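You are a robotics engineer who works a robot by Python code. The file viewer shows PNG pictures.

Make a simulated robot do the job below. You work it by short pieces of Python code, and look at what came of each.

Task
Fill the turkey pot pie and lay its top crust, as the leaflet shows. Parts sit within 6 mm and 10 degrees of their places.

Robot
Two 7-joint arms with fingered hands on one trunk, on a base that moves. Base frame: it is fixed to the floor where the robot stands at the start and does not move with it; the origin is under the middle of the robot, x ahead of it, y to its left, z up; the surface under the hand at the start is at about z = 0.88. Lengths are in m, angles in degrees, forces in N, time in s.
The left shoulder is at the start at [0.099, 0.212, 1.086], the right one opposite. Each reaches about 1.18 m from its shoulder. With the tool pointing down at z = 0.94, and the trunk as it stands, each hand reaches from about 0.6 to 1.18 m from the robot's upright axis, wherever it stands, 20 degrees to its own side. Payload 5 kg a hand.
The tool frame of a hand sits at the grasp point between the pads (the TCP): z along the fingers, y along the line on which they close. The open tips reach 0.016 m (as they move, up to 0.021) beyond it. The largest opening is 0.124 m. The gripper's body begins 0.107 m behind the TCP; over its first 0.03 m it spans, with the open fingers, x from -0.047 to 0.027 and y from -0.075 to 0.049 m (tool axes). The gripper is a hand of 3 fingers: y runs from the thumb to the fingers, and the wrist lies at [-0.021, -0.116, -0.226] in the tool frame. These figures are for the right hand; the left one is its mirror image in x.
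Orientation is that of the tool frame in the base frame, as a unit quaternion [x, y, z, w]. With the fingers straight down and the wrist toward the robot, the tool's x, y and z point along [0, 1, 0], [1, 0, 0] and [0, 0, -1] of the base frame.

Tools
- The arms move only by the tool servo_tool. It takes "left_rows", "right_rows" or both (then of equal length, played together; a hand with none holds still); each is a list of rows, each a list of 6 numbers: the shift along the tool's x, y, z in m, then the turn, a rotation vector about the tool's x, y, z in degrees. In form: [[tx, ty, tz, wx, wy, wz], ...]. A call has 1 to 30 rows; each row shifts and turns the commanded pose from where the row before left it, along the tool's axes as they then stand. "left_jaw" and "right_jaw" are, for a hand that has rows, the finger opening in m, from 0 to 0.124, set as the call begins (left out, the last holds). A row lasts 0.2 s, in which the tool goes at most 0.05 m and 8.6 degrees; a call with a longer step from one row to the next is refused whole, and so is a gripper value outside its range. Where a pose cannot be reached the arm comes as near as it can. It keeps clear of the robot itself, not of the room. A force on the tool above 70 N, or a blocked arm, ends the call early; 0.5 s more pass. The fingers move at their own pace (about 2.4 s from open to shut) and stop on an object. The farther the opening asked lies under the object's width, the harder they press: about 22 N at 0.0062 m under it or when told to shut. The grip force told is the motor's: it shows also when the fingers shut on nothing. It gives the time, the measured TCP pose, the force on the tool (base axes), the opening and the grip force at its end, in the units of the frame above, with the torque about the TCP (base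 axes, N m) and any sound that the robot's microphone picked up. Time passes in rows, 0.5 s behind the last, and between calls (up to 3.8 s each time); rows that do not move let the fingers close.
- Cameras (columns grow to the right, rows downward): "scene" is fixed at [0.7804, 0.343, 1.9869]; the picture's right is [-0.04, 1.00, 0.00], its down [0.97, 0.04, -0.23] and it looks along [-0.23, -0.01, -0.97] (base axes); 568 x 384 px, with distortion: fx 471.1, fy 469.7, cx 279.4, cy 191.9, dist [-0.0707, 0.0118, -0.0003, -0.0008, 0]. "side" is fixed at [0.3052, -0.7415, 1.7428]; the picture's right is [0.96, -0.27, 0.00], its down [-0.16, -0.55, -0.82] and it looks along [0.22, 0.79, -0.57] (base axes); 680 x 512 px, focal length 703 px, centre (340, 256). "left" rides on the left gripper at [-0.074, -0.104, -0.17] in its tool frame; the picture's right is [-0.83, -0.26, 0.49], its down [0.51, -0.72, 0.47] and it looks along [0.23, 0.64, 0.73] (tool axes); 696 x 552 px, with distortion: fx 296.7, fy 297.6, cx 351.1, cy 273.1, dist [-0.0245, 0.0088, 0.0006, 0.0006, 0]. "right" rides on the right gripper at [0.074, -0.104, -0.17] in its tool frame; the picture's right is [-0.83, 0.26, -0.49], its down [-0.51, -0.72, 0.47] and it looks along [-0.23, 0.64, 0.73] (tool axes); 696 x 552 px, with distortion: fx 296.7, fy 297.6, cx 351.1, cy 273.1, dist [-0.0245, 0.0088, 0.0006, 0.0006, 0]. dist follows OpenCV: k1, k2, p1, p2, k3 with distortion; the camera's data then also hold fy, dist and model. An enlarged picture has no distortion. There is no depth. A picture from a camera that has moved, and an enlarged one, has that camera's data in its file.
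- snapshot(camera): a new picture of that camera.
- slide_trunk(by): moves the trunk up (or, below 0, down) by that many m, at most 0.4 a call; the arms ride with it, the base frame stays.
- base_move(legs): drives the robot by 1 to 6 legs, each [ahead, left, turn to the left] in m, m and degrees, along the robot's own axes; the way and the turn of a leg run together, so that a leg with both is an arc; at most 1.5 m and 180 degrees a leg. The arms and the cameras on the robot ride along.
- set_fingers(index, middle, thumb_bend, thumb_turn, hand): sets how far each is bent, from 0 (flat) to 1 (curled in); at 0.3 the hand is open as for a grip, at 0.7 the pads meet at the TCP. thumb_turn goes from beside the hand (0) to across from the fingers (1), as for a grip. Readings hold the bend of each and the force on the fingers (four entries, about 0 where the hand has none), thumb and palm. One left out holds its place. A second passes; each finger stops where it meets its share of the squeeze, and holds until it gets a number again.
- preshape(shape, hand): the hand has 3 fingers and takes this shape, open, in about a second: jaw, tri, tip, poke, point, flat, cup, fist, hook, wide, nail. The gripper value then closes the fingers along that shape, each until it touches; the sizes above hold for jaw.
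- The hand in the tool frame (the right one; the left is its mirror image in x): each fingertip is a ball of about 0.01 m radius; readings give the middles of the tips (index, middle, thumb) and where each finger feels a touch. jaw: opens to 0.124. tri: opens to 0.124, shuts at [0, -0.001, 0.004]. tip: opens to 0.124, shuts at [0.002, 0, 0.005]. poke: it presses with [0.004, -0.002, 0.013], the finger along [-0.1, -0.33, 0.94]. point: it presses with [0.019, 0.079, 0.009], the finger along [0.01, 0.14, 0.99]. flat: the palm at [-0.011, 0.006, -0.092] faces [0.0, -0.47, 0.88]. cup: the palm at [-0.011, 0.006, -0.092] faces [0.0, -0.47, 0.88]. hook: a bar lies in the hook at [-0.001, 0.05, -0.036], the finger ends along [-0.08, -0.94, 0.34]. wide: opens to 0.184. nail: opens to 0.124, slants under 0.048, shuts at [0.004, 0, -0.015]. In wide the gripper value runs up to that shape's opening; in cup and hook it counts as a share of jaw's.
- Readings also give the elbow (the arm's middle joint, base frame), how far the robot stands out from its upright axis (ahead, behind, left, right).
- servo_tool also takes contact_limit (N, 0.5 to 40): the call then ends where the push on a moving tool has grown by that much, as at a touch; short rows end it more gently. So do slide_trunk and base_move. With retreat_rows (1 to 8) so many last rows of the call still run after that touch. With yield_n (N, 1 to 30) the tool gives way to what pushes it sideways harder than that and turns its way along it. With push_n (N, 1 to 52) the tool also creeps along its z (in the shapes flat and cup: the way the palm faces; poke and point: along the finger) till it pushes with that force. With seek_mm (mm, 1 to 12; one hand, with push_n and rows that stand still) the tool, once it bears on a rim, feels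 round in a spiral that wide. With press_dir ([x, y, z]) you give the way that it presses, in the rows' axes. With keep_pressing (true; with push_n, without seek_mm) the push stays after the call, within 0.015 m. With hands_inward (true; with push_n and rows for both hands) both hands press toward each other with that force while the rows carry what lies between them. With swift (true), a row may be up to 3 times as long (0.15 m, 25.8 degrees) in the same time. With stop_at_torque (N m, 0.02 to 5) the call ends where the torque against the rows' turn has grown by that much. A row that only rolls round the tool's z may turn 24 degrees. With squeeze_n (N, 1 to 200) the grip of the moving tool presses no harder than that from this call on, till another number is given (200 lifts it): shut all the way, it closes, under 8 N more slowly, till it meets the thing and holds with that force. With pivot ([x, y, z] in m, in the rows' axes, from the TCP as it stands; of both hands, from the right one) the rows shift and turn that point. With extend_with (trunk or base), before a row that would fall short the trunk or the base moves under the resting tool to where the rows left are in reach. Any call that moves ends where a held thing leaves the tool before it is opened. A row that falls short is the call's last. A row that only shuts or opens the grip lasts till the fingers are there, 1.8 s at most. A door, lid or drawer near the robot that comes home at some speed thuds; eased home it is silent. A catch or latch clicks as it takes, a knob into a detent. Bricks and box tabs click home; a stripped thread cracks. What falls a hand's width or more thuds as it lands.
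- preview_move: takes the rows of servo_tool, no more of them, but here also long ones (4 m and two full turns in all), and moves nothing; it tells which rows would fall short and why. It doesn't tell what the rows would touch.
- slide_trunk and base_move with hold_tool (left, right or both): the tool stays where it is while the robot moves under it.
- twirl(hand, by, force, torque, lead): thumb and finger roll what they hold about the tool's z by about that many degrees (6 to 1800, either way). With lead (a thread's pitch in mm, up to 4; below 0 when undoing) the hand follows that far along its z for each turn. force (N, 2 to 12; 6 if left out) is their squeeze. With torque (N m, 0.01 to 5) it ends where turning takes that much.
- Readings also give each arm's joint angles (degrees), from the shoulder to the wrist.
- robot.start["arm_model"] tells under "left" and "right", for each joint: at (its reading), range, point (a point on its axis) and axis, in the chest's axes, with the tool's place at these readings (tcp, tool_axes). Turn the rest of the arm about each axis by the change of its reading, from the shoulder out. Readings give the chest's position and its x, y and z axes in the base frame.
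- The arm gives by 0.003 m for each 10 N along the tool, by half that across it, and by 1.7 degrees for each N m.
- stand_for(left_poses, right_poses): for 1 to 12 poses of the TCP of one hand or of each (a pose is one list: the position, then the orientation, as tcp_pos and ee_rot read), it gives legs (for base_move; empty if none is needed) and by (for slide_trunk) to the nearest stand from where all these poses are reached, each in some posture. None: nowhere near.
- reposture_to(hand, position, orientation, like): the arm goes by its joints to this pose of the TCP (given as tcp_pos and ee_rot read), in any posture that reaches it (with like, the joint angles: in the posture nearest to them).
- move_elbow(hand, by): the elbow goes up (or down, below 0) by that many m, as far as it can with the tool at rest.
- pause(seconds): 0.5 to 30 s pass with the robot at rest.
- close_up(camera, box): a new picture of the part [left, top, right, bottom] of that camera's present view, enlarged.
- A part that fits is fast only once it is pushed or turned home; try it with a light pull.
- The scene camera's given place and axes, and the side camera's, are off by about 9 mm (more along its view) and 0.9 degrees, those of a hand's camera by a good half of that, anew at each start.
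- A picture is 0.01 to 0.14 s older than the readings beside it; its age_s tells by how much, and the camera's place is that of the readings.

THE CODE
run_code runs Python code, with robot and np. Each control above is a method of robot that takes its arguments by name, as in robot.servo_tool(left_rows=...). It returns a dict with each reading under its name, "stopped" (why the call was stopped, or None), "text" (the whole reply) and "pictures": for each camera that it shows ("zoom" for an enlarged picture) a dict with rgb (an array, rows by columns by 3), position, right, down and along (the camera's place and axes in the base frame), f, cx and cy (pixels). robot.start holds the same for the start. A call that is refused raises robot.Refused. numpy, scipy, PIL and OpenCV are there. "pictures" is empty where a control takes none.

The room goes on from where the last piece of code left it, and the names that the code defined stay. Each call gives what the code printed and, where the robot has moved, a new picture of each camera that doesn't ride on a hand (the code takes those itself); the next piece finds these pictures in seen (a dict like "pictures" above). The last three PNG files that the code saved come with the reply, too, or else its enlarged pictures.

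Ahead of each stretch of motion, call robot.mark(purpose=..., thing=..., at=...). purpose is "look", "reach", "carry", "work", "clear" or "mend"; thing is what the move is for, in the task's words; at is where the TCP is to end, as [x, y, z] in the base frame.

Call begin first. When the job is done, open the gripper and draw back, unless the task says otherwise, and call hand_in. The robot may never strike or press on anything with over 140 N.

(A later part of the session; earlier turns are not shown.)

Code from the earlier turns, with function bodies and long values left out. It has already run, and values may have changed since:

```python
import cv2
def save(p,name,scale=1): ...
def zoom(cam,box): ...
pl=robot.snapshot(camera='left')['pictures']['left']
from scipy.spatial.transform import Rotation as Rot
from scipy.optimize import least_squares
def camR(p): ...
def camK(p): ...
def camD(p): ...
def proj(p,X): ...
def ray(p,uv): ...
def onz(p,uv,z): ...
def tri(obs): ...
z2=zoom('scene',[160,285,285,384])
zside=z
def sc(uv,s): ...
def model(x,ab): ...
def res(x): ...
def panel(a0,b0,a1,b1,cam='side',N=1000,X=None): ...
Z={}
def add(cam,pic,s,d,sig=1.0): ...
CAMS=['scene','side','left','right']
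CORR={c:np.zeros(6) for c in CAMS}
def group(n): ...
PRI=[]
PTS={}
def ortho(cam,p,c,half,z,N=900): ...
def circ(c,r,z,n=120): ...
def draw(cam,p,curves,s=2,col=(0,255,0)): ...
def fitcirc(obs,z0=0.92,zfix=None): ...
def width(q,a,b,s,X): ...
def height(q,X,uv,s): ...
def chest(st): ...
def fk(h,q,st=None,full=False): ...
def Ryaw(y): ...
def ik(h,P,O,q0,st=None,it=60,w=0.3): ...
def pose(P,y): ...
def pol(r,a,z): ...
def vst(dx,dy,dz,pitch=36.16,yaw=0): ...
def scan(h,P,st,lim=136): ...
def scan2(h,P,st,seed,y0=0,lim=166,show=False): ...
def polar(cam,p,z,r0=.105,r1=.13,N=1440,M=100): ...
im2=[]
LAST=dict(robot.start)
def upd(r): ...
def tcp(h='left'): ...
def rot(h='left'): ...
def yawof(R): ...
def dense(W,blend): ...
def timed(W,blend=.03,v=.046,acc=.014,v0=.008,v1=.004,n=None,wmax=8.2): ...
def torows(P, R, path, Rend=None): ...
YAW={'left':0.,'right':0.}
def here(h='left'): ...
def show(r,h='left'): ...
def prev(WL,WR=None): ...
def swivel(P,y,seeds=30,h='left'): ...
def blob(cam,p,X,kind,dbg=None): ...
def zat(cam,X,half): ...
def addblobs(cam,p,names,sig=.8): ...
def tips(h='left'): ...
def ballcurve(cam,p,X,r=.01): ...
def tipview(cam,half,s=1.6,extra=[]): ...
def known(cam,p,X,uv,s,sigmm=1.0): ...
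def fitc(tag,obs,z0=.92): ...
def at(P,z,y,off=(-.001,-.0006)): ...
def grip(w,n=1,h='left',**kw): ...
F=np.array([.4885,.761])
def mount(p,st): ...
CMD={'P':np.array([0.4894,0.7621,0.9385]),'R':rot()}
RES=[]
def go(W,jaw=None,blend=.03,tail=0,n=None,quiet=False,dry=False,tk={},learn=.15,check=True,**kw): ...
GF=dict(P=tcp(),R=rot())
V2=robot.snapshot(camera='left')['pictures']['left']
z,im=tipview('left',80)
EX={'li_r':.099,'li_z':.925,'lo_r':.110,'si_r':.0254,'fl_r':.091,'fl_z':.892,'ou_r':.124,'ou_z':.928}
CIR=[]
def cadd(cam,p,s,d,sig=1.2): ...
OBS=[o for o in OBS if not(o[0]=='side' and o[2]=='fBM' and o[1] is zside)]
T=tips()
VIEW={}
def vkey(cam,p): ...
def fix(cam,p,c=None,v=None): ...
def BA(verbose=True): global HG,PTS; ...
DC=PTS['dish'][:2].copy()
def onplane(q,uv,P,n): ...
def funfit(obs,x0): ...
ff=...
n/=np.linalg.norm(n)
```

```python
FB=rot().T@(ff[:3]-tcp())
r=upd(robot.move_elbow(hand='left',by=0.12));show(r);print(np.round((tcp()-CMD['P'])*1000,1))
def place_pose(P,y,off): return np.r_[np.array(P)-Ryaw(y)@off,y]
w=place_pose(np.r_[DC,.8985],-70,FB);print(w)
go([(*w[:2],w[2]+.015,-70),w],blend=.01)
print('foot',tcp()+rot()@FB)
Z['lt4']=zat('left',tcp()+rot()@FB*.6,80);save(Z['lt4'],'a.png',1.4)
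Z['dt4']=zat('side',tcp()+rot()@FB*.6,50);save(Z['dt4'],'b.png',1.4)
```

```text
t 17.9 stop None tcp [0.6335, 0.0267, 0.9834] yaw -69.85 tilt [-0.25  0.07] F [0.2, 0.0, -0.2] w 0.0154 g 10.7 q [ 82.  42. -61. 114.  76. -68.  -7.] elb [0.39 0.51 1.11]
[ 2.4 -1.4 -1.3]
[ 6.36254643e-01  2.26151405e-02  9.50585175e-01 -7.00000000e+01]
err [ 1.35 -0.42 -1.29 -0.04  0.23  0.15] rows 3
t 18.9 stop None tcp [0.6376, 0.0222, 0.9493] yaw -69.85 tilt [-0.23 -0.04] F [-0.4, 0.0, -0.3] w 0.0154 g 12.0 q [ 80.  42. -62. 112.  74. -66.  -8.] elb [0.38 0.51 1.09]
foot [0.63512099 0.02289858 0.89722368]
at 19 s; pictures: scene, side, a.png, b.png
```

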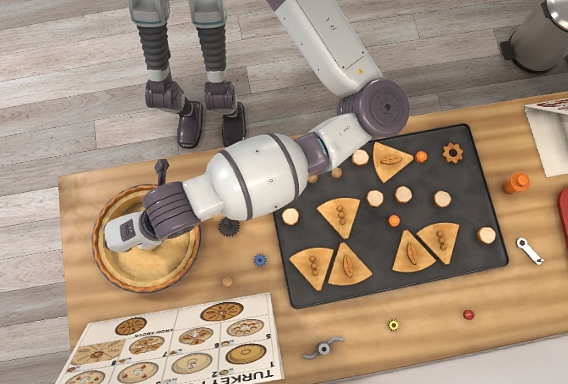

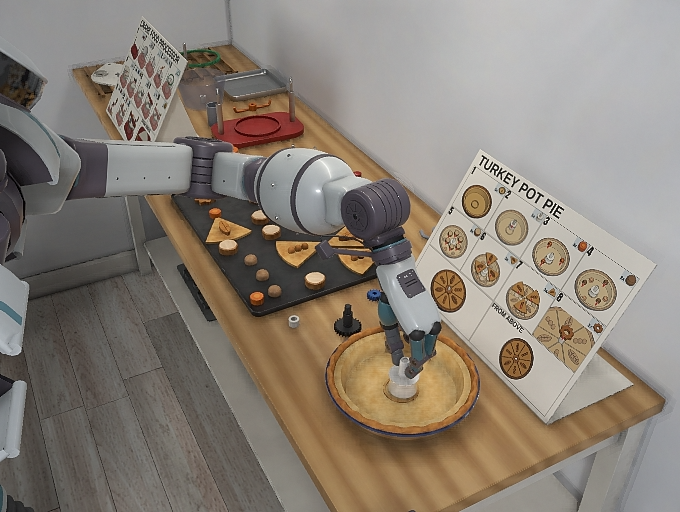

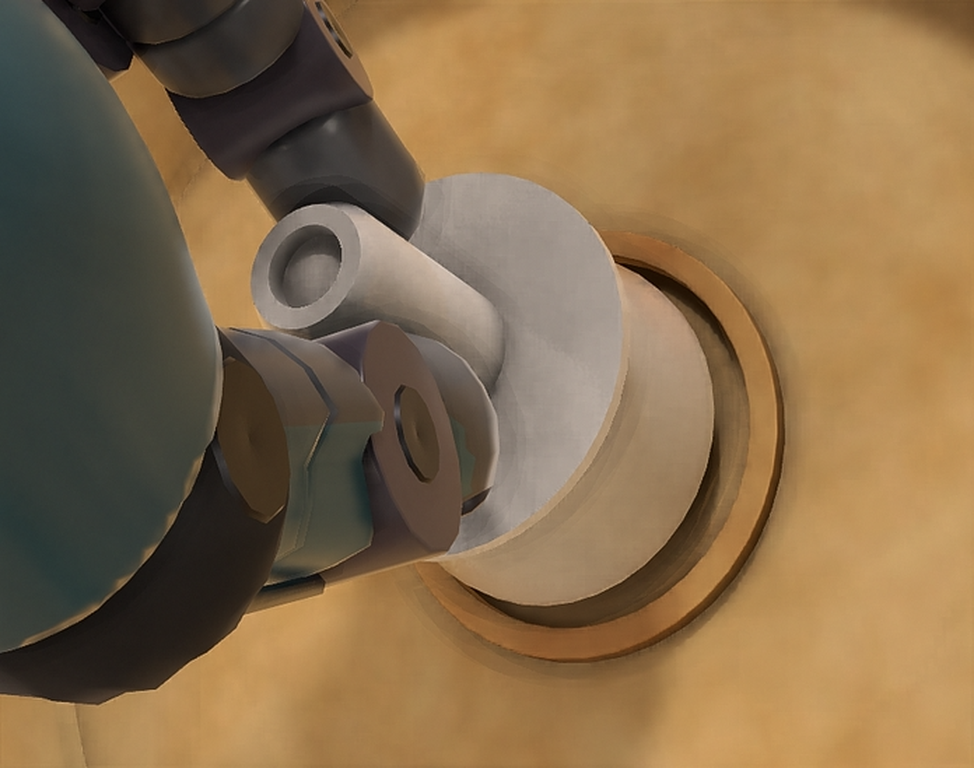

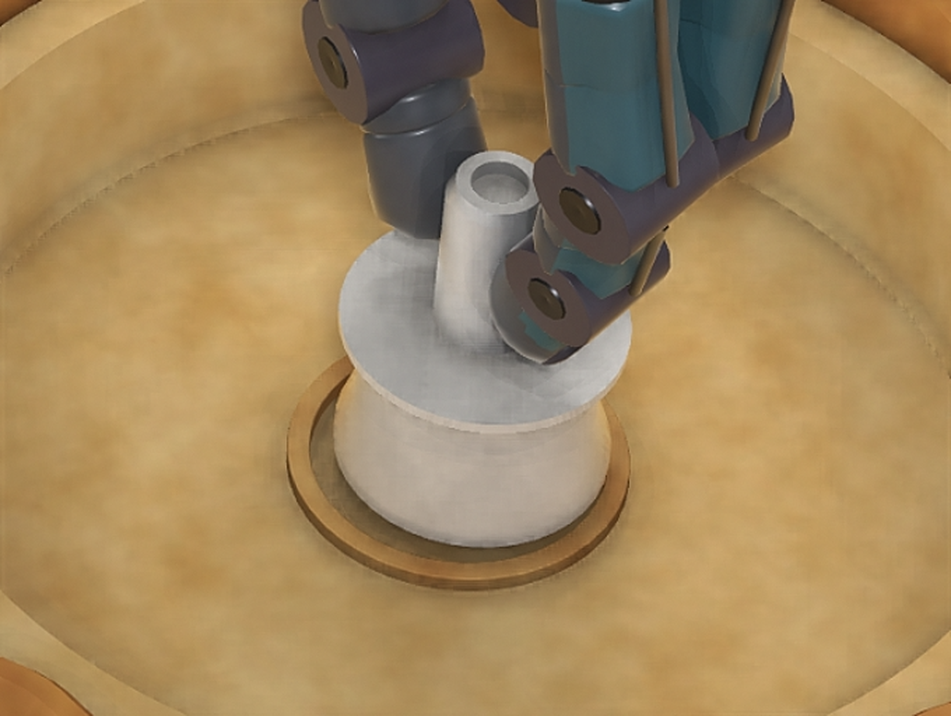

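```python
ff=funfit([('left',Z['lt4'],1.4,dict(top=[(306,266)],disc=[(485,173),(623,320),(550,507),(580,214)],base=[(714,420),(540,606),(660,551),(660,289)])),('side',Z['dt4'],1.4,dict(top=[(499,182)],disc=[(338,320),(632,340),(500,425)],base=[(334,440),(611,450),(475,547)]))],np.r_[tcp()-[0,0,.05],0,0])
sk=fitc('socket',[('left',Z['lt4'],1.4,[(749,420),(565,627),(720,325),(690,575)]),('side',Z['dt4'],1.4,[(309,445),(460,565)])],.894)
print(np.round((ff[:3]-sk[:3])*1000,1))
```

```text
[0.6363 0.0228 0.8979] [ 1.2 -1.6] [ 0.5 -0.4 -0.  -0.3 -0.7 -0.2 -0.6 -0.4 -0.  -0.2 -0.3 -0.6  0.5  0.
  0.7 -0.4  0.1  0.4 -0.1  1.2]
socket [0.6347 0.0232 0.8941 0.0256] [-0.6 -0.2 -0.6 -0.1  1.1  0.4]
[ 1.6 -0.4  3.8]
at 19 s; pictures: none, as the robot has not moved
```

```python
def step(ds,jaw=None,**kw):
    # ds: list of base-frame shifts
    rows=[list(map(float,np.r_[CMD['R'].T@np.array(d,float),0,0,0])) for d in ds];a={'left_rows':rows}
    if jaw is not None: a['left_jaw']=jaw
    r=upd(robot.servo_tool(**a,**kw))
    if r['stopped']: CMD['P']=tcp();CMD['R']=rot()
    else: CMD['P']=CMD['P']+np.sum(ds,axis=0)
    show(r);return r
r=step([(-.0017,.0004,-.0015)]+[(0,0,-.0015)]*5,contact_limit=3)
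print('foot',tcp()+rot()@FB)
Z['lt5']=zat('left',tcp()+rot()@FB*.6,80);Z['dt5']=zat('side',tcp()+rot()@FB*.6,50)
def duo(a,b,name='a.png',s=1):
    a=a['rgb'] if isinstance(a,dict) else a;b=b['rgb'] if isinstance(b,dict) else b
    h=max(a.shape[0],b.shape[0]);f=lambda i:cv2.resize(i,(int(i.shape[1]*h/i.shape[0]),h),interpolation=cv2.INTER_CUBIC)
    save(np.hstack([f(a),f(b)]),name,s)
duo(Z['lt5'],Z['dt5'])
```

```text
t 20.4 stop stopped in row 5 (left hand): the force on the tool changed by as much as was asked; the commanded pose now lies on the row's line, as far along as the tool got tcp [0.6371, 0.0247, 0.9441] yaw -69.85 tilt [-0.23 -0.04] F [-0.8, 0.0, 0.9] w 0.0154 g 12.3 q [ 80.  42. -63. 112.  74. -65.  -8.] elb [0.38 0.51 1.09]
foot [0.63462099 0.02539858 0.89202368]
at 20 s; pictures: scene, side, a.png
```

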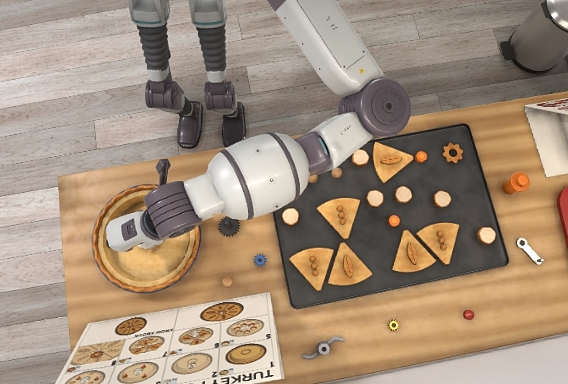

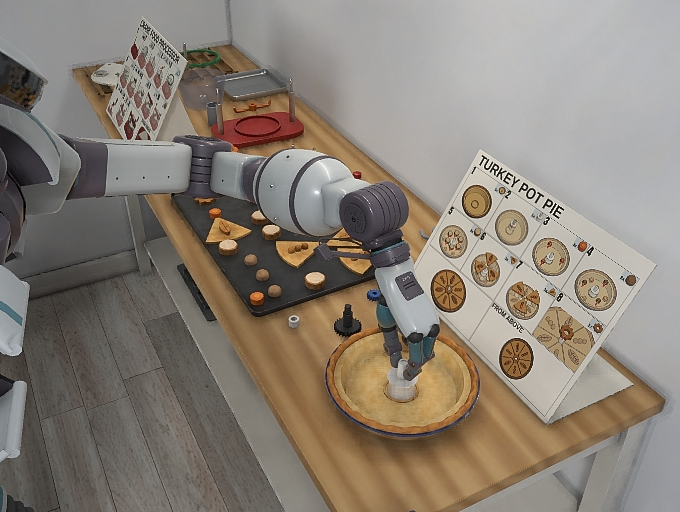

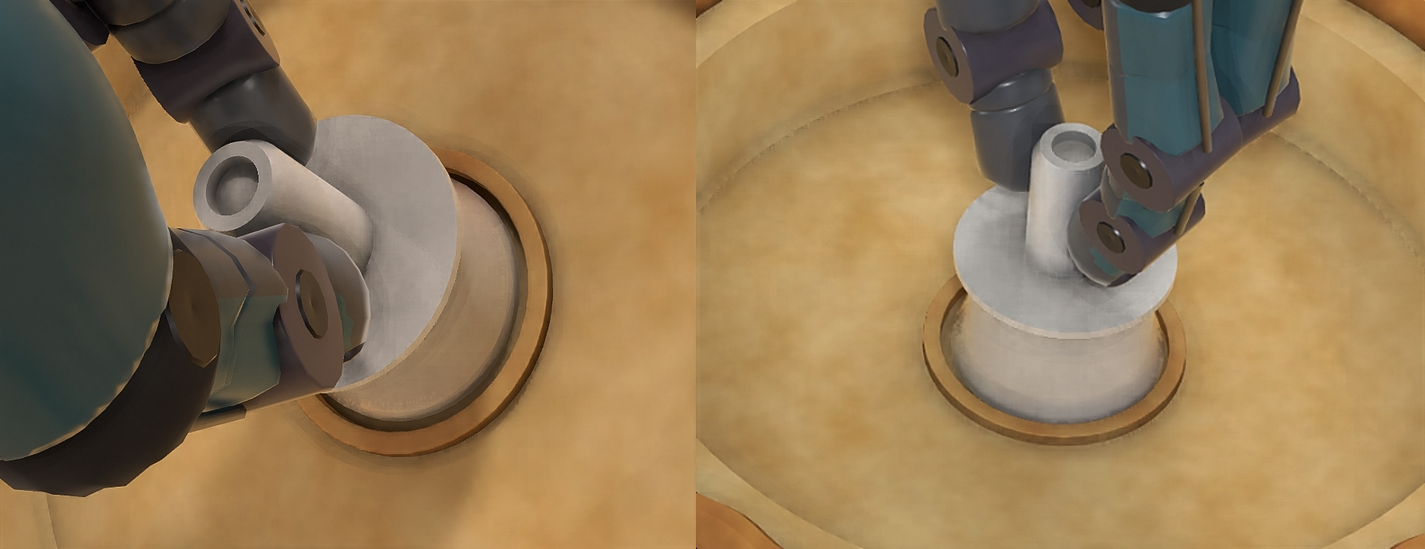

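```python
def track(pa,pb,uv,r=35,sr=60):
    a=pa['rgb'];b=pb['rgb'];u,v=int(uv[0]),int(uv[1]);t=a[v-r:v+r+1,u-r:u+r+1]
    m=cv2.matchTemplate(b,t,cv2.TM_CCOEFF_NORMED);_,mx,_,l=cv2.minMaxLoc(m);x,y=l
    dx=(m[y,x-1]-m[y,x+1])/(2*(m[y,x-1]-2*m[y,x]+m[y,x+1]));dy=(m[y-1,x]-m[y+1,x])/(2*(m[y-1,x]-2*m[y,x]+m[y+1,x]))
    return (u,v),(x+dx+r,y+dy+r),mx
a,b,mx=track(Z['dt4'],Z['dt5'],(405,180));q4,q5=fix('side',Z['dt4']),fix('side',Z['dt5']);print(q4['f'],q5['f'],mx)
X=onz(q4,a,.97)[0];d=np.linalg.norm(X-q4['position']);mv=(ray(q5,b)[0]-ray(q4,a)[0])*d
print('seen right,down mm',np.round(camR(q4)@mv*1000,2))
dr=ray(q4,a)[0]
for nm,dv in[('readings',np.array([-.5,2.5,-5.2])),('command',np.array([-1.7,.4,-6.5]))]: print(nm,np.round(camR(q4)@(dv-dr*(dr@dv)),2))
print('cam',Z['lt5']['position']-Z['lt4']['position'])
for k,s,pts in[('lt4',1.4,[(783,420),(565,661),(740,303),(715,598)]),('lt5',1,[(552,290),(410,456),(515,195),(510,405)])]:
    print(k,fitcirc([('left',Z[k],s,pts)],.894,.8944))
```

```text
4782.8 4782.8 0.9357140064239502
seen right,down mm [-2.52  3.34 -0.28]
readings [-1.69  2.17 -0.17]
command [-2.18  4.71 -0.52]
cam [-0.0031  0.002  -0.0051]
lt4 (array([0.6339, 0.0241, 0.894 , 0.0289]), array([ 0.1,  0. , -0. , -0.1]))
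lt5 (array([ 0.6319,  0.0255, -0.1916,  0.0283]), array([-0., -0.,  0.,  0.]))
at 20 s; pictures: none, as the robot has not moved
```

```python
def tooltri(a,b,P,R,ua,ub):
    X,e=tri([(fix('side',a),sc(ua,1.6)),(fix('left',b),sc(ub,1.6))]);return np.round(R.T@(X-P)*1000,1)
P1=np.array([.485,.7681,.9868]);R1=Ryaw(-19.8)
print('open41 thumb',tooltri(Z['dt1'],Z['lt1'],P1,R1,(333,339),(667,696)),'index',tooltri(Z['dt1'],Z['lt1'],P1,R1,(720,391),(516,68)))
print('open15 thumb',tooltri(Z['dt2'],Z['lt2'],GF['P'],GF['R'],(400,339),(622,570)),'index',tooltri(Z['dt2'],Z['lt2'],GF['P'],GF['R'],(661,388),(545,157)))
def toolx(a,P,R,uv,x): 
    return np.round((onplane(fix('side',a),sc(uv,1.6),P+R[:,0]*x,R[:,0])[0]-P)@R*1000,1)
print('41: PIP',toolx(Z['dt1'],P1,R1,(738,271),-.012),'midDIP',toolx(Z['dt1'],P1,R1,(559,240),.003),'thumbMCP',toolx(Z['dt1'],P1,R1,(298,160),0),'index nail',toolx(Z['dt1'],P1,R1,(712,478),-.003),'thumb nail',toolx(Z['dt1'],P1,R1,(380,468),-.003))
print('15: PIP',toolx(Z['dt2'],GF['P'],GF['R'],(694,275),-.013),'midDIP',toolx(Z['dt2'],GF['P'],GF['R'],(537,210),.003),'thumbMCP',toolx(Z['dt2'],GF['P'],GF['R'],(338,165),0))
# pose filter
CMD['P']=np.array([.63475,.02296,.9436])+np.array([.0012,0,-.0004]);CMD['R']=Rot.from_rotvec(np.radians([-.05,.2,.1])).as_matrix()@Ryaw(-70)
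KF=np.diag([.0006**2]*3+[np.radians(.12)**2]*3)
MOUNT=np.array([-.0737,-.1040,-.1703]);MR=(camR(pl)@Rot.from_quat(robot.start['left_ee_rot']).as_matrix())
U,_,Vt=np.linalg.svd(np.array([[-.8303,-.2614,.4922],[.5062,-.7229,.4703],[.2329,.6396,.7326]]));MR=U@Vt
def skew(v): return np.array([[0,-v[2],v[1]],[v[2],0,-v[0]],[-v[1],v[0],0]])
def kf(delta,stopdir=None,meas=True):
    global KF
    A=np.eye(6);A[:3,3:]=-skew(delta);KF=A@KF@A.T+np.diag([(.00005+.0004*np.linalg.norm(delta))**2]*3+[np.radians(.01+.03*np.linalg.norm(delta))**2]*3)
    if stopdir is not None: KF[:3,:3]+=np.outer(stopdir,stopdir)
    if not meas: return
    e=np.r_[tcp()-CMD['P'],Rot.from_matrix(rot()@CMD['R'].T).as_rotvec()]
    K=KF@np.linalg.inv(KF+np.diag([.0011**2]*3+[np.radians(.22)**2]*3));d=K@e;KF=(np.eye(6)-K)@KF
    CMD['P']=CMD['P']+d[:3];CMD['R']=Rot.from_rotvec(d[3:]).as_matrix()@CMD['R'];RES.append(np.r_[e[:3]*1000,np.degrees(e[3:])]);return RES[-1]
import re
def play(path,jaw=None,tail=0,quiet=False,check=True,dry=False,**kw):
    rows=torows(CMD['P'],CMD['R'],path)+[[0.]*6]*tail
    assert len(rows)<=30,len(rows)
    if check or dry:
        t=robot.preview_move(left_rows=rows)['text']
        if dry or 'every row' not in t:
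            print(len(rows),[l for l in t.split('\n') if 'fingertips at' not in l])
            if dry: return
            raise RuntimeError('out of reach')
    a={'left_rows':rows}
    if jaw is not None: a['left_jaw']=jaw
    P0=CMD['P'].copy();r=upd(robot.servo_tool(**a,**kw));k=len(path)-1;sd=None
    if r['stopped']:
        m=re.search(r'row (\d+)',r['stopped']);k=min(int(m.group(1))-1,k) if m else k
        a0=path[k-1][:3] if k>0 else P0;CMD['P']=(a0+path[k][:3])/2;sd=(path[k][:3]-a0);sd=sd/max(1e-9,np.linalg.norm(sd))*max(.0015,np.linalg.norm(sd))
    else: CMD['P']=path[k][:3].copy()
    CMD['R']=Ryaw(path[k][3]);YAW['left']=path[k][3];e=kf(CMD['P']-P0,sd)
    if not quiet: print('err',np.round(e,1),'rows',len(rows),end=' ');show(r)
    return r
def cur():
    y0=yawof(CMD['R']);y0+=360*round((YAW['left']-y0)/360);return np.r_[CMD['P'],y0]
def go(W,jaw=None,blend=.03,n=None,tk={},**kw): return play(timed([cur()]+list(W),blend,n=n,**tk),jaw,**kw)
def lower(to,dz=.0015,limit=3,**kw):
    c=cur();to=np.array(to,float);n=max(1,int(np.ceil((c[2]-to[2])/dz)))
    path=np.array([np.r_[c[:2]+(to[:2]-c[:2])*min(1,(i+1)/max(1,n//3)),c[2]+(to[2]-c[2])*(i+1)/n,c[3]+(to[3]-c[3])*min(1,(i+1)/max(1,n//3))] for i in range(n)])
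    return play(path,contact_limit=limit,**kw)
for n in['C1','C2','C3','T1','T2','T3','T4','T5','T6']: print(n,np.round(PTS[n],4))
for n,uv in dict(M1=(398,323),M2=(584,288),M3=(769,253)).items():
    print(n,onz(fix('scene',Z['s_t1']),sc(uv,2),.893))
print(tri([(fix('scene',Z['s_t1']),sc((398,323),2)),(fix('side',Z['d_t2']),sc((575.5,507),1.7)),(fix('left',Z['l_1']),sc((687,486),1.6))]))
```

```text
open41 thumb [-10.8 -43.6 -19.8] index [-11.6  40.7 -10.6]
open15 thumb [-11.1 -28.6 -20.5] index [-12.4  28.3 -11. ]
41: PIP [-12.   46.8 -39.6] midDIP [  3.    5.1 -38.4] thumbMCP [ -0.  -49.6 -56.8] index nail [-3.  35.7 14.9] thumb nail [ -3.  -38.1  15. ]
15: PIP [-13.   38.2 -39.5] midDIP [  3.    1.4 -45.8] thumbMCP [  0.  -40.7 -56.8]
C1 [0.4489 0.327  0.8991]
C2 [0.4135 0.6631 0.899 ]
C3 [0.5735 0.5921 0.8989]
T1 [0.5706 0.3497 0.9021]
T2 [0.4216 0.5143 0.9021]
T3 [0.5216 0.5478 0.902 ]
T4 [0.5106 0.6151 0.902 ]
T5 [0.5187 0.7079 0.9019]
T6 [0.6026 0.8099 0.902 ]
M1 [[0.48671844 0.34107809 0.893     ]]
M2 [[0.47358343 0.39960681 0.893     ]]
M3 [[0.46040527 0.45805131 0.893     ]]
(array([0.486292  , 0.34096489, 0.89165804]), [array([-0.2, -0.1]), array([-0.4,  0.3]), array([-0.6, -0.2])])
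at 20 s; pictures: none, as the robot has not moved
```

```python
ZT=.886;ZF=.8917
def handpts(w):
    # spheres (x,y,z,r) in the tool frame, m; w = opening
    w=w*1000;f=np.clip((w-15)/26,0,1.3)
    it=np.array([-2.5+1.7*f,w/2+9.7,5.]);tt=np.array([-.4,-(w/2+10.8),3.3+.7*f])
    idip=it+[0,12.2-1.8*f,-15.7];ipip=it+[0,22-5.5*f,-44.5];tdip=tt+[0,-11.8,-23.7];tm=tt+[0,-24+6*f,-60.5]
    md=np.array([13.5,1.4+3.7*f,-45.8+7.4*f]);mp=np.array([13.5,ipip[1]-3,-42.])
    S=[]
    def seg(a,b,ra,rb,n=5):
        for t in np.linspace(0,1,n): S.append(np.r_[a+(b-a)*t,ra+(rb-ra)*t])
    def cyl(c,r,hl=11):
        for a in np.linspace(0,2*np.pi,12,endpoint=False):
            for x in(-hl+1.5,0,hl-1.5): S.append(np.r_[c+[x,(r-1.5)*np.cos(a),(r-1.5)*np.sin(a)],1.5])
    seg(it,idip,9.3,9.3);seg(idip,ipip,9,10);seg(tt,tdip,10.3,10);seg(tdip,tm,10,14);seg(tm,tm+[0,-2,-35],15,19);seg(md,mp,10,10)
    cyl(idip,9.3);cyl(ipip,10);cyl(tdip,10.3)
    S.append(np.r_[it+[0,5.5,9],1]);S.append(np.r_[tt+[0,-6.5,10],1])
    return np.array(S)/1000
def sd_cyl(X,c,r,z0,z1):
    a=np.linalg.norm(X[:,:2]-c[:2],axis=1)-r;b=np.maximum(X[:,2]-z1,z0-X[:,2])
    return np.minimum(np.maximum(a,b),0)+np.hypot(np.maximum(a,0),np.maximum(b,0))
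def sd_poly2(P,V):
    V=np.array(V);d=np.full(len(P),1e9);ins=np.zeros(len(P),bool)
    for a,b in zip(V,np.roll(V,-1,0)):
        e=b-a;t=np.clip((P-a)@e/(e@e),0,1);d=np.minimum(d,np.linalg.norm(P-a-t[:,None]*e,axis=1))
        ins^=((a[1]>P[:,1])!=(b[1]>P[:,1]))&(P[:,0]<a[0]+(P[:,1]-a[1])*e[0]/(e[1]+1e-15))
    return np.where(ins,-d,d)
def sd_prism(X,V,z1):
    a=sd_poly2(X[:,:2],V);b=X[:,2]-z1;return np.minimum(np.maximum(a,b),0)+np.hypot(np.maximum(a,0),np.maximum(b,0))
def sd_wall(X):
    P=np.c_[np.linalg.norm(X[:,:2]-DC,axis=1),X[:,2]]
    return sd_poly2(P,[(.0911,ZF),(.0999,.9232),(.1108,.9232),(.113,.931),(.119,.933),(.126,.925),(.126,.88),(.0911,.88)])
def wedge_pose(w):
    a,b,c,d=[PTS[w+k][:2] for k in 'abcd'];m=(a+b)/2;t=(c+d)/2;u=(m-t)/np.linalg.norm(m-t);v=(b-a)/np.linalg.norm(b-a);v=np.array([v[1],-v[0]]);v*=np.sign(v@u);u=u+v;u/=np.linalg.norm(u)
    return m-u*.0949,np.degrees(np.arctan2(u[1],u[0])),np.linalg.norm(a-b),np.linalg.norm(m-t)
def uvec(a): return np.array([np.cos(np.radians(a)),np.sin(np.radians(a))])
def wedge_poly(O,a):
    return [O+.0107*uvec(a)-.0044*uvec(a+90)]+[O+.1087*uvec(a+t) for t in np.linspace(-29.2,29.2,9)]+[O+.0107*uvec(a)+.0044*uvec(a+90)]
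ONTRAY={n:PTS[n][:2].copy() for n in['C1','C2','C3','T1','T2','T3','T4','T5','T6','ring']}
for n,uv in dict(M1=(398,323),M2=(584,288),M3=(769,253)).items(): ONTRAY[n]=onz(fix('scene',Z['s_t1']),sc(uv,2),.8925)[0,:2]
WP={w:wedge_pose(w) for w in['L1','L2','L3','B1','B2','B3']};print(WP)
ED=[onz(fix('scene',Z[k]),sc(uv,2),.894)[:,:2] for k,uv in[('s_t1',[(250,148),(1060,0)]),('s_t1',[(214,195),(320,765)]),('s_t2',[(697,0),(932,765)]),('s_t3',[(110,730),(1135,520)])]]
RAD={'C':(.0133,.013),'M':(.0136,.015),'T':(.0205,.016),'r':(.027,.008)}
def tray_clear(name,P,y,w):
    S=handpts(w);X=P+S[:,:3]@Ryaw(y).T;out={}
    for n,c in ONTRAY.items():
        if n!=name: out[n]=np.min(sd_cyl(X,c,RAD[n[0]][0],ZT,ZT+RAD[n[0]][1])-S[:,3])
    for n,v in WP.items():
        if n!=name: out[n]=np.min(sd_prism(X,wedge_poly(v[0],v[1]),ZT+.005)-S[:,3])
    for i,(a,b) in enumerate(ED):
        n=np.array([-(b-a)[1],(b-a)[0]]);n/=np.linalg.norm(n);n*=np.sign(n@(np.array([.55,.55])-a))
        out['rim%d'%i]=np.min(np.hypot(np.maximum((X[:,:2]-a)@n-.004,0),np.maximum(X[:,2]-.895,0))-S[:,3])
    k=min(out,key=out.get);return out[k],k
for n in['C1','C2','C3','M1','M2','M3','T1','T2','T3','T4','T5','T6']:
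    w=2*RAD[n[0]][0]+.008
    print(n,' '.join('%d:%.0f'%(y,1000*tray_clear(n,np.r_[ONTRAY[n],ZT+.016],y,w)[0]) for y in range(-140,41,10)))
```

```text
{'L1': (array([0.61683932, 0.46871381]), np.float64(12.787042953046697), np.float64(0.10502709688931663), np.float64(0.08320970566322189)), 'L2': (array([0.58349245, 0.61680315]), np.float64(12.965639998295297), np.float64(0.10473355786373757), np.float64(0.08354938429567617)), 'L3': (array([0.41317329, 0.65530209]), np.float64(-79.87213371941981), np.float64(0.10496370872897284), np.float64(0.0835038002898272)), 'B1': (array([0.62952083, 0.48235591]), np.float64(-167.77051118954213), np.float64(0.10554574100989965), np.float64(0.083824049381128)), 'B2': (array([0.74965888, 0.42096635]), np.float64(-167.32714409642588), np.float64(0.10548013368752827), np.float64(0.08373621444876904)), 'B3': (array([0.68249178, 0.7173316 ]), np.float64(-167.19338679204478), np.float64(0.10491199402297587), np.float64(0.08394504600525941))}
C1 -140:-7 -130:-7 -120:-6 -110:-3 -100:1 -90:3 -80:3 -70:3 -60:3 -50:-2 -40:-5 -30:-7 -20:-7 -10:-7 0:-7 10:-9 20:-10 30:-9 40:-8
C2 -140:10 -130:6 -120:2 -110:-1 -100:-3 -90:-4 -80:-4 -70:-4 -60:-3 -50:-1 -40:3 -30:7 -20:11 -10:15 0:18 10:19 20:16 30:13 40:9
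C3 -140:-2 -130:-2 -120:-0 -110:3 -100:7 -90:11 -80:16 -70:20 -60:17 -50:12 -40:8 -30:5 -20:5 -10:6 0:8 10:9 20:5 30:2 40:-1
M1 -140:-7 -130:-3 -120:2 -110:7 -100:9 -90:6 -80:5 -70:6 -60:8 -50:10 -40:11 -30:7 -20:2 -10:-3 0:-7 10:-10 20:-11 30:-10 40:-7
M2 -140:20 -130:20 -120:18 -110:11 -100:7 -90:5 -80:4 -70:4 -60:4 -50:7 -40:12 -30:19 -20:25 -10:23 0:21 10:21 20:21 30:22 40:24
M3 -140:20 -130:22 -120:18 -110:11 -100:7 -90:5 -80:4 -70:4 -60:4 -50:6 -40:8 -30:11 -20:16 -10:21 0:21 10:20 20:21 30:22 40:24
T1 -140:11 -130:6 -120:2 -110:-2 -100:-4 -90:-6 -80:-6 -70:-6 -60:-5 -50:-3 -40:-0 -30:4 -20:8 -10:13 0:18 10:21 20:21 30:15 40:9
T2 -140:-4 -130:-1 -120:-2 -110:-4 -100:-4 -90:-4 -80:-4 -70:-4 -60:-4 -50:-1 -40:3 -30:-1 -20:-4 -10:-7 0:-7 10:-8 20:-7 30:-7 40:-5
T3 -140:7 -130:8 -120:12 -110:8 -100:2 -90:-2 -80:-4 -70:-2 -60:0 -50:5 -40:4 -30:2 -20:4 -10:8 0:13 10:14 20:9 30:8 40:7
T4 -140:7 -130:8 -120:9 -110:6 -100:2 -90:1 -80:-0 -70:1 -60:3 -50:6 -40:8 -30:7 -20:6 -10:7 0:8 10:10 20:8 30:6 40:6
T5 -140:20 -130:24 -120:24 -110:21 -100:21 -90:21 -80:21 -70:24 -60:29 -50:27 -40:21 -30:18 -20:16 -10:13 0:12 10:12 20:14 30:16 40:18
T6 -140:7 -130:2 -120:-3 -110:-6 -100:-7 -90:-8 -80:-8 -70:-8 -60:-8 -50:-7 -40:-4 -30:-0 -20:5 -10:10 0:16 10:22 20:20 30:13 40:8
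at 20 s; pictures: none, as the robot has not moved
```

```python
RV=.598*EX['ou_r'];RT=.463*EX['ou_r'];print(RV,RT)
def dish_clear(P,R,w,items):
    S=handpts(w);X=P+S[:,:3]@R.T;r=S[:,3]
    out={'wall':np.min(sd_wall(X)-r),'disc':np.min(sd_cyl(X,DC,.0251,ZF+.028,ZF+.0305)-r),'body':np.min(sd_cyl(X,DC,.023,ZF,ZF+.028)-r),'stem':np.min(sd_cyl(X,DC,.0092,ZF,ZF+.062)-r)}
    for n,c in items.items(): out[n]=np.min(sd_cyl(X,c,RAD[n[0]][0]-(.001 if n[0]=='M' else 0),ZF,ZF+RAD[n[0]][1]-(.002 if n[0]=='M' else .0005))-r)
    return out
def top(o,k=3): return ' '.join('%s:%.1f'%(n,o[n]*1000) for n in sorted(o,key=o.get)[:k])
for d in(-10,-5,0,5,10):
    print('veg',d,top(dish_clear(pol(RV,0,ZF+.016),Ryaw(90+d),.032,{})),'|',top(dish_clear(pol(RV,0,ZF+.016),Ryaw(-90+d),.032,{})))
veg={'C+':pol(RV,30,0),'C-':pol(RV,-30,0)}
def turkey_pose(c,y,tilt,lift,out,hg=.0164):
    # out=+1: index is the outer finger; the piece pivots on its inner edge
    R=Ryaw(y);u=R[:,1]*out;piv=np.r_[c[:2],ZF+lift]-u*.0203;ax=np.cross(u,[0,0,1.])
    Q=Rot.from_rotvec(ax*np.radians(tilt)).as_matrix();P=np.r_[c[:2],ZF+lift+hg]-R@np.array([-.0005,-.0005,0])
    return piv+Q@(P-piv),Q@R
for nb in('both','outer side only'):
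  for out in(1,-1):
    for sg in(1,-1):
      for tilt,lift in[(0,0),(0,.005),(6,0),(10,0),(6,.003)]:
        best=None
        for ph in range(25,70,2):
            items=dict(veg);items['To']=pol(RT,60*sg,0)
            if nb=='both': items['Ti']=pol(RT,-60*sg,0)
            P,R=turkey_pose(pol(RT,0,0),sg*ph+(0 if out>0 else 180),tilt,lift,out);o=dish_clear(P,R,.043,items)
            if best is None or min(o.values())>best[0]: best=(min(o.values()),ph,top(o))
        print(nb,'index out' if out>0 else 'thumb out',sg,tilt,lift,best[1:])
```

```text
0.074784381078001 0.057901619463402124
veg -10 wall:-5.5 disc:35.8 body:38.9 | wall:-2.4 disc:38.2 body:40.3
veg -5 wall:-2.9 disc:35.3 body:38.5 | wall:-0.5 disc:40.9 body:42.9
veg 0 wall:-0.2 disc:34.9 body:38.1 | wall:2.2 disc:43.6 body:45.5
veg 5 wall:-1.1 disc:34.6 body:37.8 | wall:-0.6 disc:42.4 body:43.5
veg 10 wall:-3.0 disc:34.1 body:37.3 | wall:-3.3 disc:39.7 body:41.2
both index out 1 0 0 (51, 'Ti:-5.6 wall:-5.0 C+:-4.2')
both index out 1 0 0.005 (51, 'wall:-3.6 Ti:-3.6 C+:-2.8')
both index out 1 6 0 (37, 'wall:-2.8 Ti:-2.4 disc:-0.4')
both index out 1 10 0 (35, 'Ti:-2.1 disc:-1.9 body:-0.9')
both index out 1 6 0.003 (37, 'wall:-2.0 Ti:-1.5 disc:-1.1')
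both index out -1 0 0 (49, 'wall:-5.4 Ti:-5.2 C-:-3.4')
both index out -1 0 0.005 (51, 'Ti:-3.6 wall:-3.5 C-:-3.1')
both index out -1 6 0 (37, 'wall:-2.7 Ti:-2.6 disc:-0.2')
both index out -1 10 0 (35, 'Ti:-2.2 disc:-1.9 body:-0.7')
both index out -1 6 0.003 (37, 'wall:-1.9 Ti:-1.6 disc:-1.0')
both thumb out 1 0 0 (47, 'Ti:-4.4 wall:-4.1 C+:-3.0')
both thumb out 1 0 0.005 (43, 'wall:-1.3 Ti:-1.1 C+:0.4')
both thumb out 1 6 0 (35, 'disc:-1.4 Ti:-1.4 body:-1.0')
both thumb out 1 10 0 (35, 'disc:-2.4 Ti:-2.2 body:-0.9')
both thumb out 1 6 0.003 (37, 'Ti:-1.1 disc:-0.7 body:0.7')
both thumb out -1 0 0 (47, 'Ti:-4.5 wall:-4.0 C-:-3.2')
both thumb out -1 0 0.005 (43, 'wall:-1.3 Ti:-1.2 C-:0.2')
both thumb out -1 6 0 (35, 'Ti:-1.6 disc:-1.4 body:-0.6')
both thumb out -1 10 0 (35, 'Ti:-2.5 disc:-2.4 body:-0.6')
both thumb out -1 6 0.003 (35, 'disc:-1.1 body:-0.6 Ti:-0.4')
outer side only index out 1 0 0 (51, 'wall:-5.0 C+:-4.2 C-:6.2')
outer side only index out 1 0 0.005 (51, 'wall:-3.6 C+:-2.8 C-:6.9')
outer side only index out 1 6 0 (49, 'C+:-1.6 wall:-1.4 disc:7.5')
outer side only index out 1 10 0 (45, 'wall:1.7 C+:2.3 disc:4.7')
outer side only index out 1 6 0.003 (49, 'wall:0.3 C+:0.4 C-:7.7')
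outer side only index out -1 0 0 (51, 'wall:-4.8 C-:-4.5 C+:6.0')
outer side only index out -1 0 0.005 (51, 'wall:-3.5 C-:-3.1 C+:6.7')
outer side only index out -1 6 0 (47, 'wall:-1.7 C-:-1.0 disc:6.3')
outer side only index out -1 10 0 (45, 'wall:1.9 C-:2.0 disc:4.9')
outer side only index out -1 6 0.003 (47, 'wall:0.3 C-:0.9 disc:6.4')
outer side only thumb out 1 0 0 (47, 'wall:-4.1 C+:-3.0 disc:6.4')
outer side only thumb out 1 0 0.005 (45, 'wall:-0.8 C+:-0.6 disc:5.2')
outer side only thumb out 1 6 0 (41, 'C+:1.4 wall:1.5 disc:2.1')
outer side only thumb out 1 10 0 (43, 'C+:2.6 disc:3.2 wall:4.7')
outer side only thumb out 1 6 0.003 (41, 'wall:2.4 disc:2.5 C+:3.1')
outer side only thumb out -1 0 0 (47, 'wall:-4.0 C-:-3.2 disc:6.7')
outer side only thumb out -1 0 0.005 (45, 'C-:-0.8 wall:-0.7 disc:5.5')
outer side only thumb out -1 6 0 (41, 'C-:1.3 wall:1.6 disc:2.4')
outer side only thumb out -1 10 0 (43, 'C-:2.5 disc:3.6 wall:4.8')
outer side only thumb out -1 6 0.003 (41, 'wall:2.5 disc:2.8 C-:2.9')
at 20 s; pictures: none, as the robot has not moved
```

```python
def Rof(w): return Ryaw(w[3])@Rot.from_rotvec(np.radians([w[4],w[5],0])).as_matrix()
def six(w): w=np.array(w,float);return np.r_[w,np.zeros(6-len(w))]
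def wof(P,R,y0):
    s=least_squares(lambda a:Rot.from_matrix(Rof(np.r_[0,0,0,a]).T@R).as_rotvec(),[y0,0,0]).x;return np.r_[P,s]
def cur(): return wof(CMD['P'],CMD['R'],YAW['left'])
def dense(W,blend):
    W=[six(w) for w in W];out=[W[0]]
    def L(a,b): return max(np.linalg.norm((a-b)[:3]),np.linalg.norm((a-b)[3:])*0.045/8,1e-9)
    def line(a,b):
        n=max(2,int(L(a,b)/0.0005));return [a+(b-a)*t for t in np.linspace(0,1,n)[1:]]
    for i in range(1,len(W)-1):
        bl=blend[i-1] if np.ndim(blend) else blend
        la,lb=L(W[i-1],W[i]),L(W[i],W[i+1])
        a=W[i]+(W[i-1]-W[i])*min((2 if la>lb else 1)*bl/la,.5);b=W[i]+(W[i+1]-W[i])*min((2 if lb>la else 1)*bl/lb,.5)
        out+=line(out[-1],a);out+=[(1-t)**2*a+2*t*(1-t)*W[i]+t*t*b for t in np.linspace(0,1,120)[1:]]
    out+=line(out[-1],W[-1]);return np.array(out)
def timed(W,blend=.03,v=.046,acc=.012,v0=.004,v1=.003,n=None,wmax=8.2):
    D=dense(W,blend);d=np.diff(D,axis=0)
    ds=np.maximum(np.linalg.norm(d[:,:3],axis=1),np.linalg.norm(d[:,3:],axis=1)*v/wmax)+1e-12;s=np.r_[0,np.cumsum(ds)]
    vv=np.minimum(v,np.minimum(np.sqrt(v0**2+2*acc*s),np.sqrt(v1**2+2*acc*.6*(s[-1]-s))))
    t=np.r_[0,np.cumsum(ds/((vv[1:]+vv[:-1])/2))]
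    n=n or max(1,int(np.ceil(t[-1])));tt=np.linspace(0,t[-1],n+1)[1:]
    return np.array([np.interp(tt,t,D[:,k]) for k in range(6)]).T
def torows(P,R,path):
    rows=[]
    for w in path:
        w=six(w);R2=Rof(w);rows.append(list(map(float,np.r_[R.T@(w[:3]-P),np.degrees(Rot.from_matrix(R.T@R2).as_rotvec())])));P=w[:3];R=R2
    return rows
def play(path,jaw=None,tail=0,quiet=False,check=True,dry=False,**kw):
    rows=torows(CMD['P'],CMD['R'],path)+[[0.]*6]*tail
    assert len(rows)<=30,len(rows)
    if check or dry:
        t=robot.preview_move(left_rows=rows)['text']
        if dry or 'every row' not in t:
            print(len(rows),[l for l in t.split('\n') if 'fingertips at' not in l])
            if dry: return
            raise RuntimeError('out of reach')
    a={'left_rows':rows}
    if jaw is not None: a['left_jaw']=jaw
    w0=cur();r=upd(robot.servo_tool(**a,**kw));k=len(path)-1;sd=None;w=path[k]
    if r['stopped']:
        m=re.search(r'row (\d+)',r['stopped']);k=min(int(m.group(1))-1,k) if m else k
        a0=path[k-1] if k>0 else w0;w=(a0+path[k])/2;sd=(path[k]-a0)[:3];sd=sd/max(1e-9,np.linalg.norm(sd))*max(.0015,np.linalg.norm(sd))
    CMD['P']=w[:3].copy();CMD['R']=Rof(w);YAW['left']=w[3];e=kf(CMD['P']-w0[:3],sd)
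    if not quiet:
        print('t',r['time'],'rows',len(rows),'err',np.round(e,1),'cmd',np.round(cur(),4),'F',r['left_wrist_force'],'w',r['left_grip_width'],'g',r['left_gripper_force'],'q',np.round(r['left_joint angles']),'elb',np.round(r['left_elbow'],2),'STOP '+r['stopped'][:60] if r['stopped'] else '')
        ex=[l for l in r['text'].split('\n') if l.split(':')[0] not in LAST or 'sound' in l]
        if ex: print('  ',ex)
    return r
def lower(to,dz=.0015,limit=3,**kw):
    c=cur();to=six(to);n=max(1,int(np.ceil((c[2]-to[2])/dz)));path=[]
    for i in range(n):
        w=c+(to-c)*min(1,(i+1)/max(1,n//2));w[2]=c[2]+(to[2]-c[2])*(i+1)/n;path.append(w)
    return play(np.array(path),contact_limit=limit,**kw)
def grip(w,n=1,**kw):
    r=upd(robot.servo_tool(left_rows=[[0.]*6]*n,left_jaw=w,**kw));print('t',r['time'],'grip',r['left_grip_width'],r['left_gripper_force'],'F',r['left_wrist_force'],'tips',r['left_fingertips'][0],r['left_fingertips'][2],r['left_finger forces'],r.get('left_touch'),r['stopped'] or '');return r
def tipoff(w): 
    f=np.clip((w-.015)/.026,0,1.3);return np.array([-.0015+.001*f,-.0005,.0043])
def tp(P,y,w,tx=0,ty=0):
    # pose with the middle of the two tips at P
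    v=np.r_[0,0,0,y,tx,ty];v[:3]=np.array(P)-Rof(v)@tipoff(w);return v
def up(w,z): w=six(w).copy();w[2]=z;return w
def leanfor(a,y,deg=6):
    x=Ryaw(y)[:2,0];s=np.sign(x@(-uvec(a)))   # hand top goes inward
    v=np.r_[0,0,0,y,0,deg];return deg if (-Rof(v)[:2,2])@(-uvec(a))>0 else -deg
VEG=[('C1',191.7,-78,-78.3),('C2',71.7,-10,-18.3),('C3',-48.3,-90,-138.3),('M1',11.7,-50,-78.3),('M2',131.7,-125,-138.3),('M3',251.7,-18,-18.3)]
for n,a,yp,y in VEG:
    ty=leanfor(a,y);w=tp(pol(RV,a,ZF+.0115),y,.027,0,ty);print(n,ty,top(dish_clear(w[:3],Rof(w),.032,{})))
robot.mark(purpose='clear',thing='pie funnel',at=[*map(float,CMD['P'][:2]),.99])
grip(.034)
n,a,yp,y=VEG[0];g=tp(np.r_[ONTRAY[n],ZT+.0115],yp,.026,0,leanfor(a,y))
robot.mark(purpose='reach',thing='carrot slice',at=list(map(float,g[:3])))
go([up(cur(),1.0),up(g,.975),up(g,g[2]+.028)],blend=[.02,.02])
V3=robot.snapshot(camera='left')['pictures']['left'];save(V3,'a.png',1.6)
z,im=tipview('side',50);Z['dt6']=z;z2,im2=tipview('left',90);Z['lt6']=z2;duo(im,im2,'b.png',.8)
```

```text
C1 -6 wall:1.8 disc:29.2 body:32.5
C2 6 wall:2.3 disc:43.4 body:45.4
C3 6 wall:2.3 disc:43.4 body:45.4
M1 6 wall:2.3 disc:43.4 body:45.4
M2 -6 wall:1.8 disc:29.2 body:32.5
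M3 -6 wall:1.8 disc:29.2 body:32.5
t 22.0 grip 0.0344 0.0 F [0.0, 0.0, 0.1] tips [-0.0019, 0.026, 0.0046] [-0.0001, -0.0277, 0.0026] [0.0, 0.1, 0.0, 0.0, 0.0, 0.1] None 
Traceback (most recent call last):
  File "code42", line 74, in <module>
    go([up(cur(),1.0),up(g,.975),up(g,g[2]+.028)],blend=[.02,.02])
    ~~^^^^^^^^^^^^^^^^^^^^^^^^^^^^^^^^^^^^^^^^^^^^^^^^^^^^^^^^^^^^
  File "code39", line 47, in go
    def go(W,jaw=None,blend=.03,n=None,tk={},**kw): return play(timed([cur()]+list(W),blend,n=n,**tk),jaw,**kw)
                                                           ~~~~^^^^^^^^^^^^^^^^^^^^^^^^^^^^^^^^^^^^^^^^^^^^^^^^
  File "code42", line 32, in play
    assert len(rows)<=30,len(rows)
           ^^^^^^^^^^^^^
AssertionError: 40
at 22 s; pictures: scene, side
```

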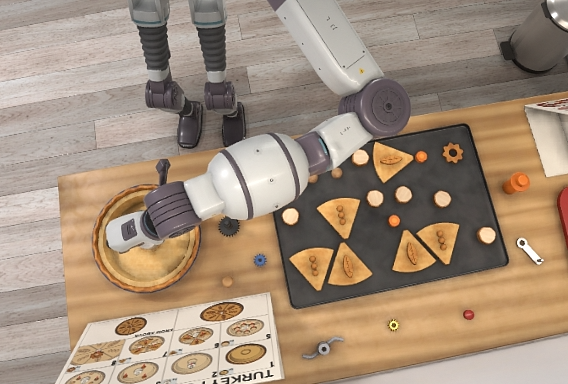

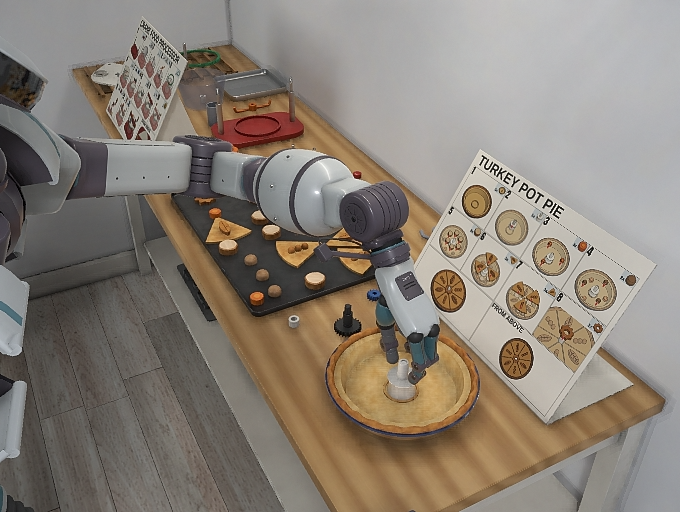

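```python
print(cur(),g,YAW,CMD, F,DC)
```

```text
[ 6.35950000e-01  2.29600000e-02  9.43200000e-01 -6.98999999e+01
  2.15983176e-02 -2.05020735e-01] [  0   0   0 -78   0  -6] {'left': np.float64(-70.0), 'right': 0.0} {'P': array([0.63595, 0.02296, 0.9432 ]), 'R': array([[ 9.39088008e-01,  3.43659039e-01, -3.48988766e-03],
       [ 3.43658130e-01, -9.39094417e-01, -8.75708470e-04],
       [-3.57827914e-03, -3.76960942e-04, -9.99993527e-01]])} [0.4885 0.761 ] [0.63398257 0.02335605]
at 22 s; pictures: none, as the robot has not moved
```

```python
def tp(P,y,w,tx=0,ty=0):
    v=np.array([0,0,0,y,tx,ty],float);v[:3]=np.array(P,float)-Rof(v)@tipoff(w);return v
_play=play
def play(path,*a,**kw):
    path=np.array(path,float)
    assert path[:,2].min()>.897 and path[:,2].max()<1.15 and path[:,0].min()>.36 and path[:,0].max()<.78 and path[:,1].min()>-.3 and path[:,1].max()<.85 and np.abs(path[:,4:]).max()<16,path
    return _play(path,*a,**kw)
n,a,yp,y=VEG[0];g=tp(np.r_[ONTRAY[n],ZT+.0115],yp,.026,0,leanfor(a,y));print(g)
robot.mark(purpose='reach',thing='carrot slice',at=list(map(float,g[:3])))
go([up(cur(),1.0),up(g,.975),up(g,g[2]+.028)],blend=[.02,.02])
V3=robot.snapshot(camera='left')['pictures']['left'];save(V3,'a.png',1.6)
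z,im=tipview('side',50);Z['dt6']=z;z2,im2=tipview('left',90);Z['lt6']=z2;duo(im,im2,'b.png',.8)
```

```text
[  0.45046544   0.32682756   0.90166388 -78.           0.
  -6.        ]
t 25.3 rows 14 err [-0.5  0.2  2.5  0.3 -0.2  0.1] cmd [  0.4503   0.3268   0.9308 -77.9711   0.135   -5.9647] F [0.7, 0.5, -1.0] w 0.0348 g 0.1 q [ 60.  87. -54. 125. 111. -56. -51.] elb [0.11 0.69 1.26]
at 25 s; pictures: scene, side, a.png, b.png
```

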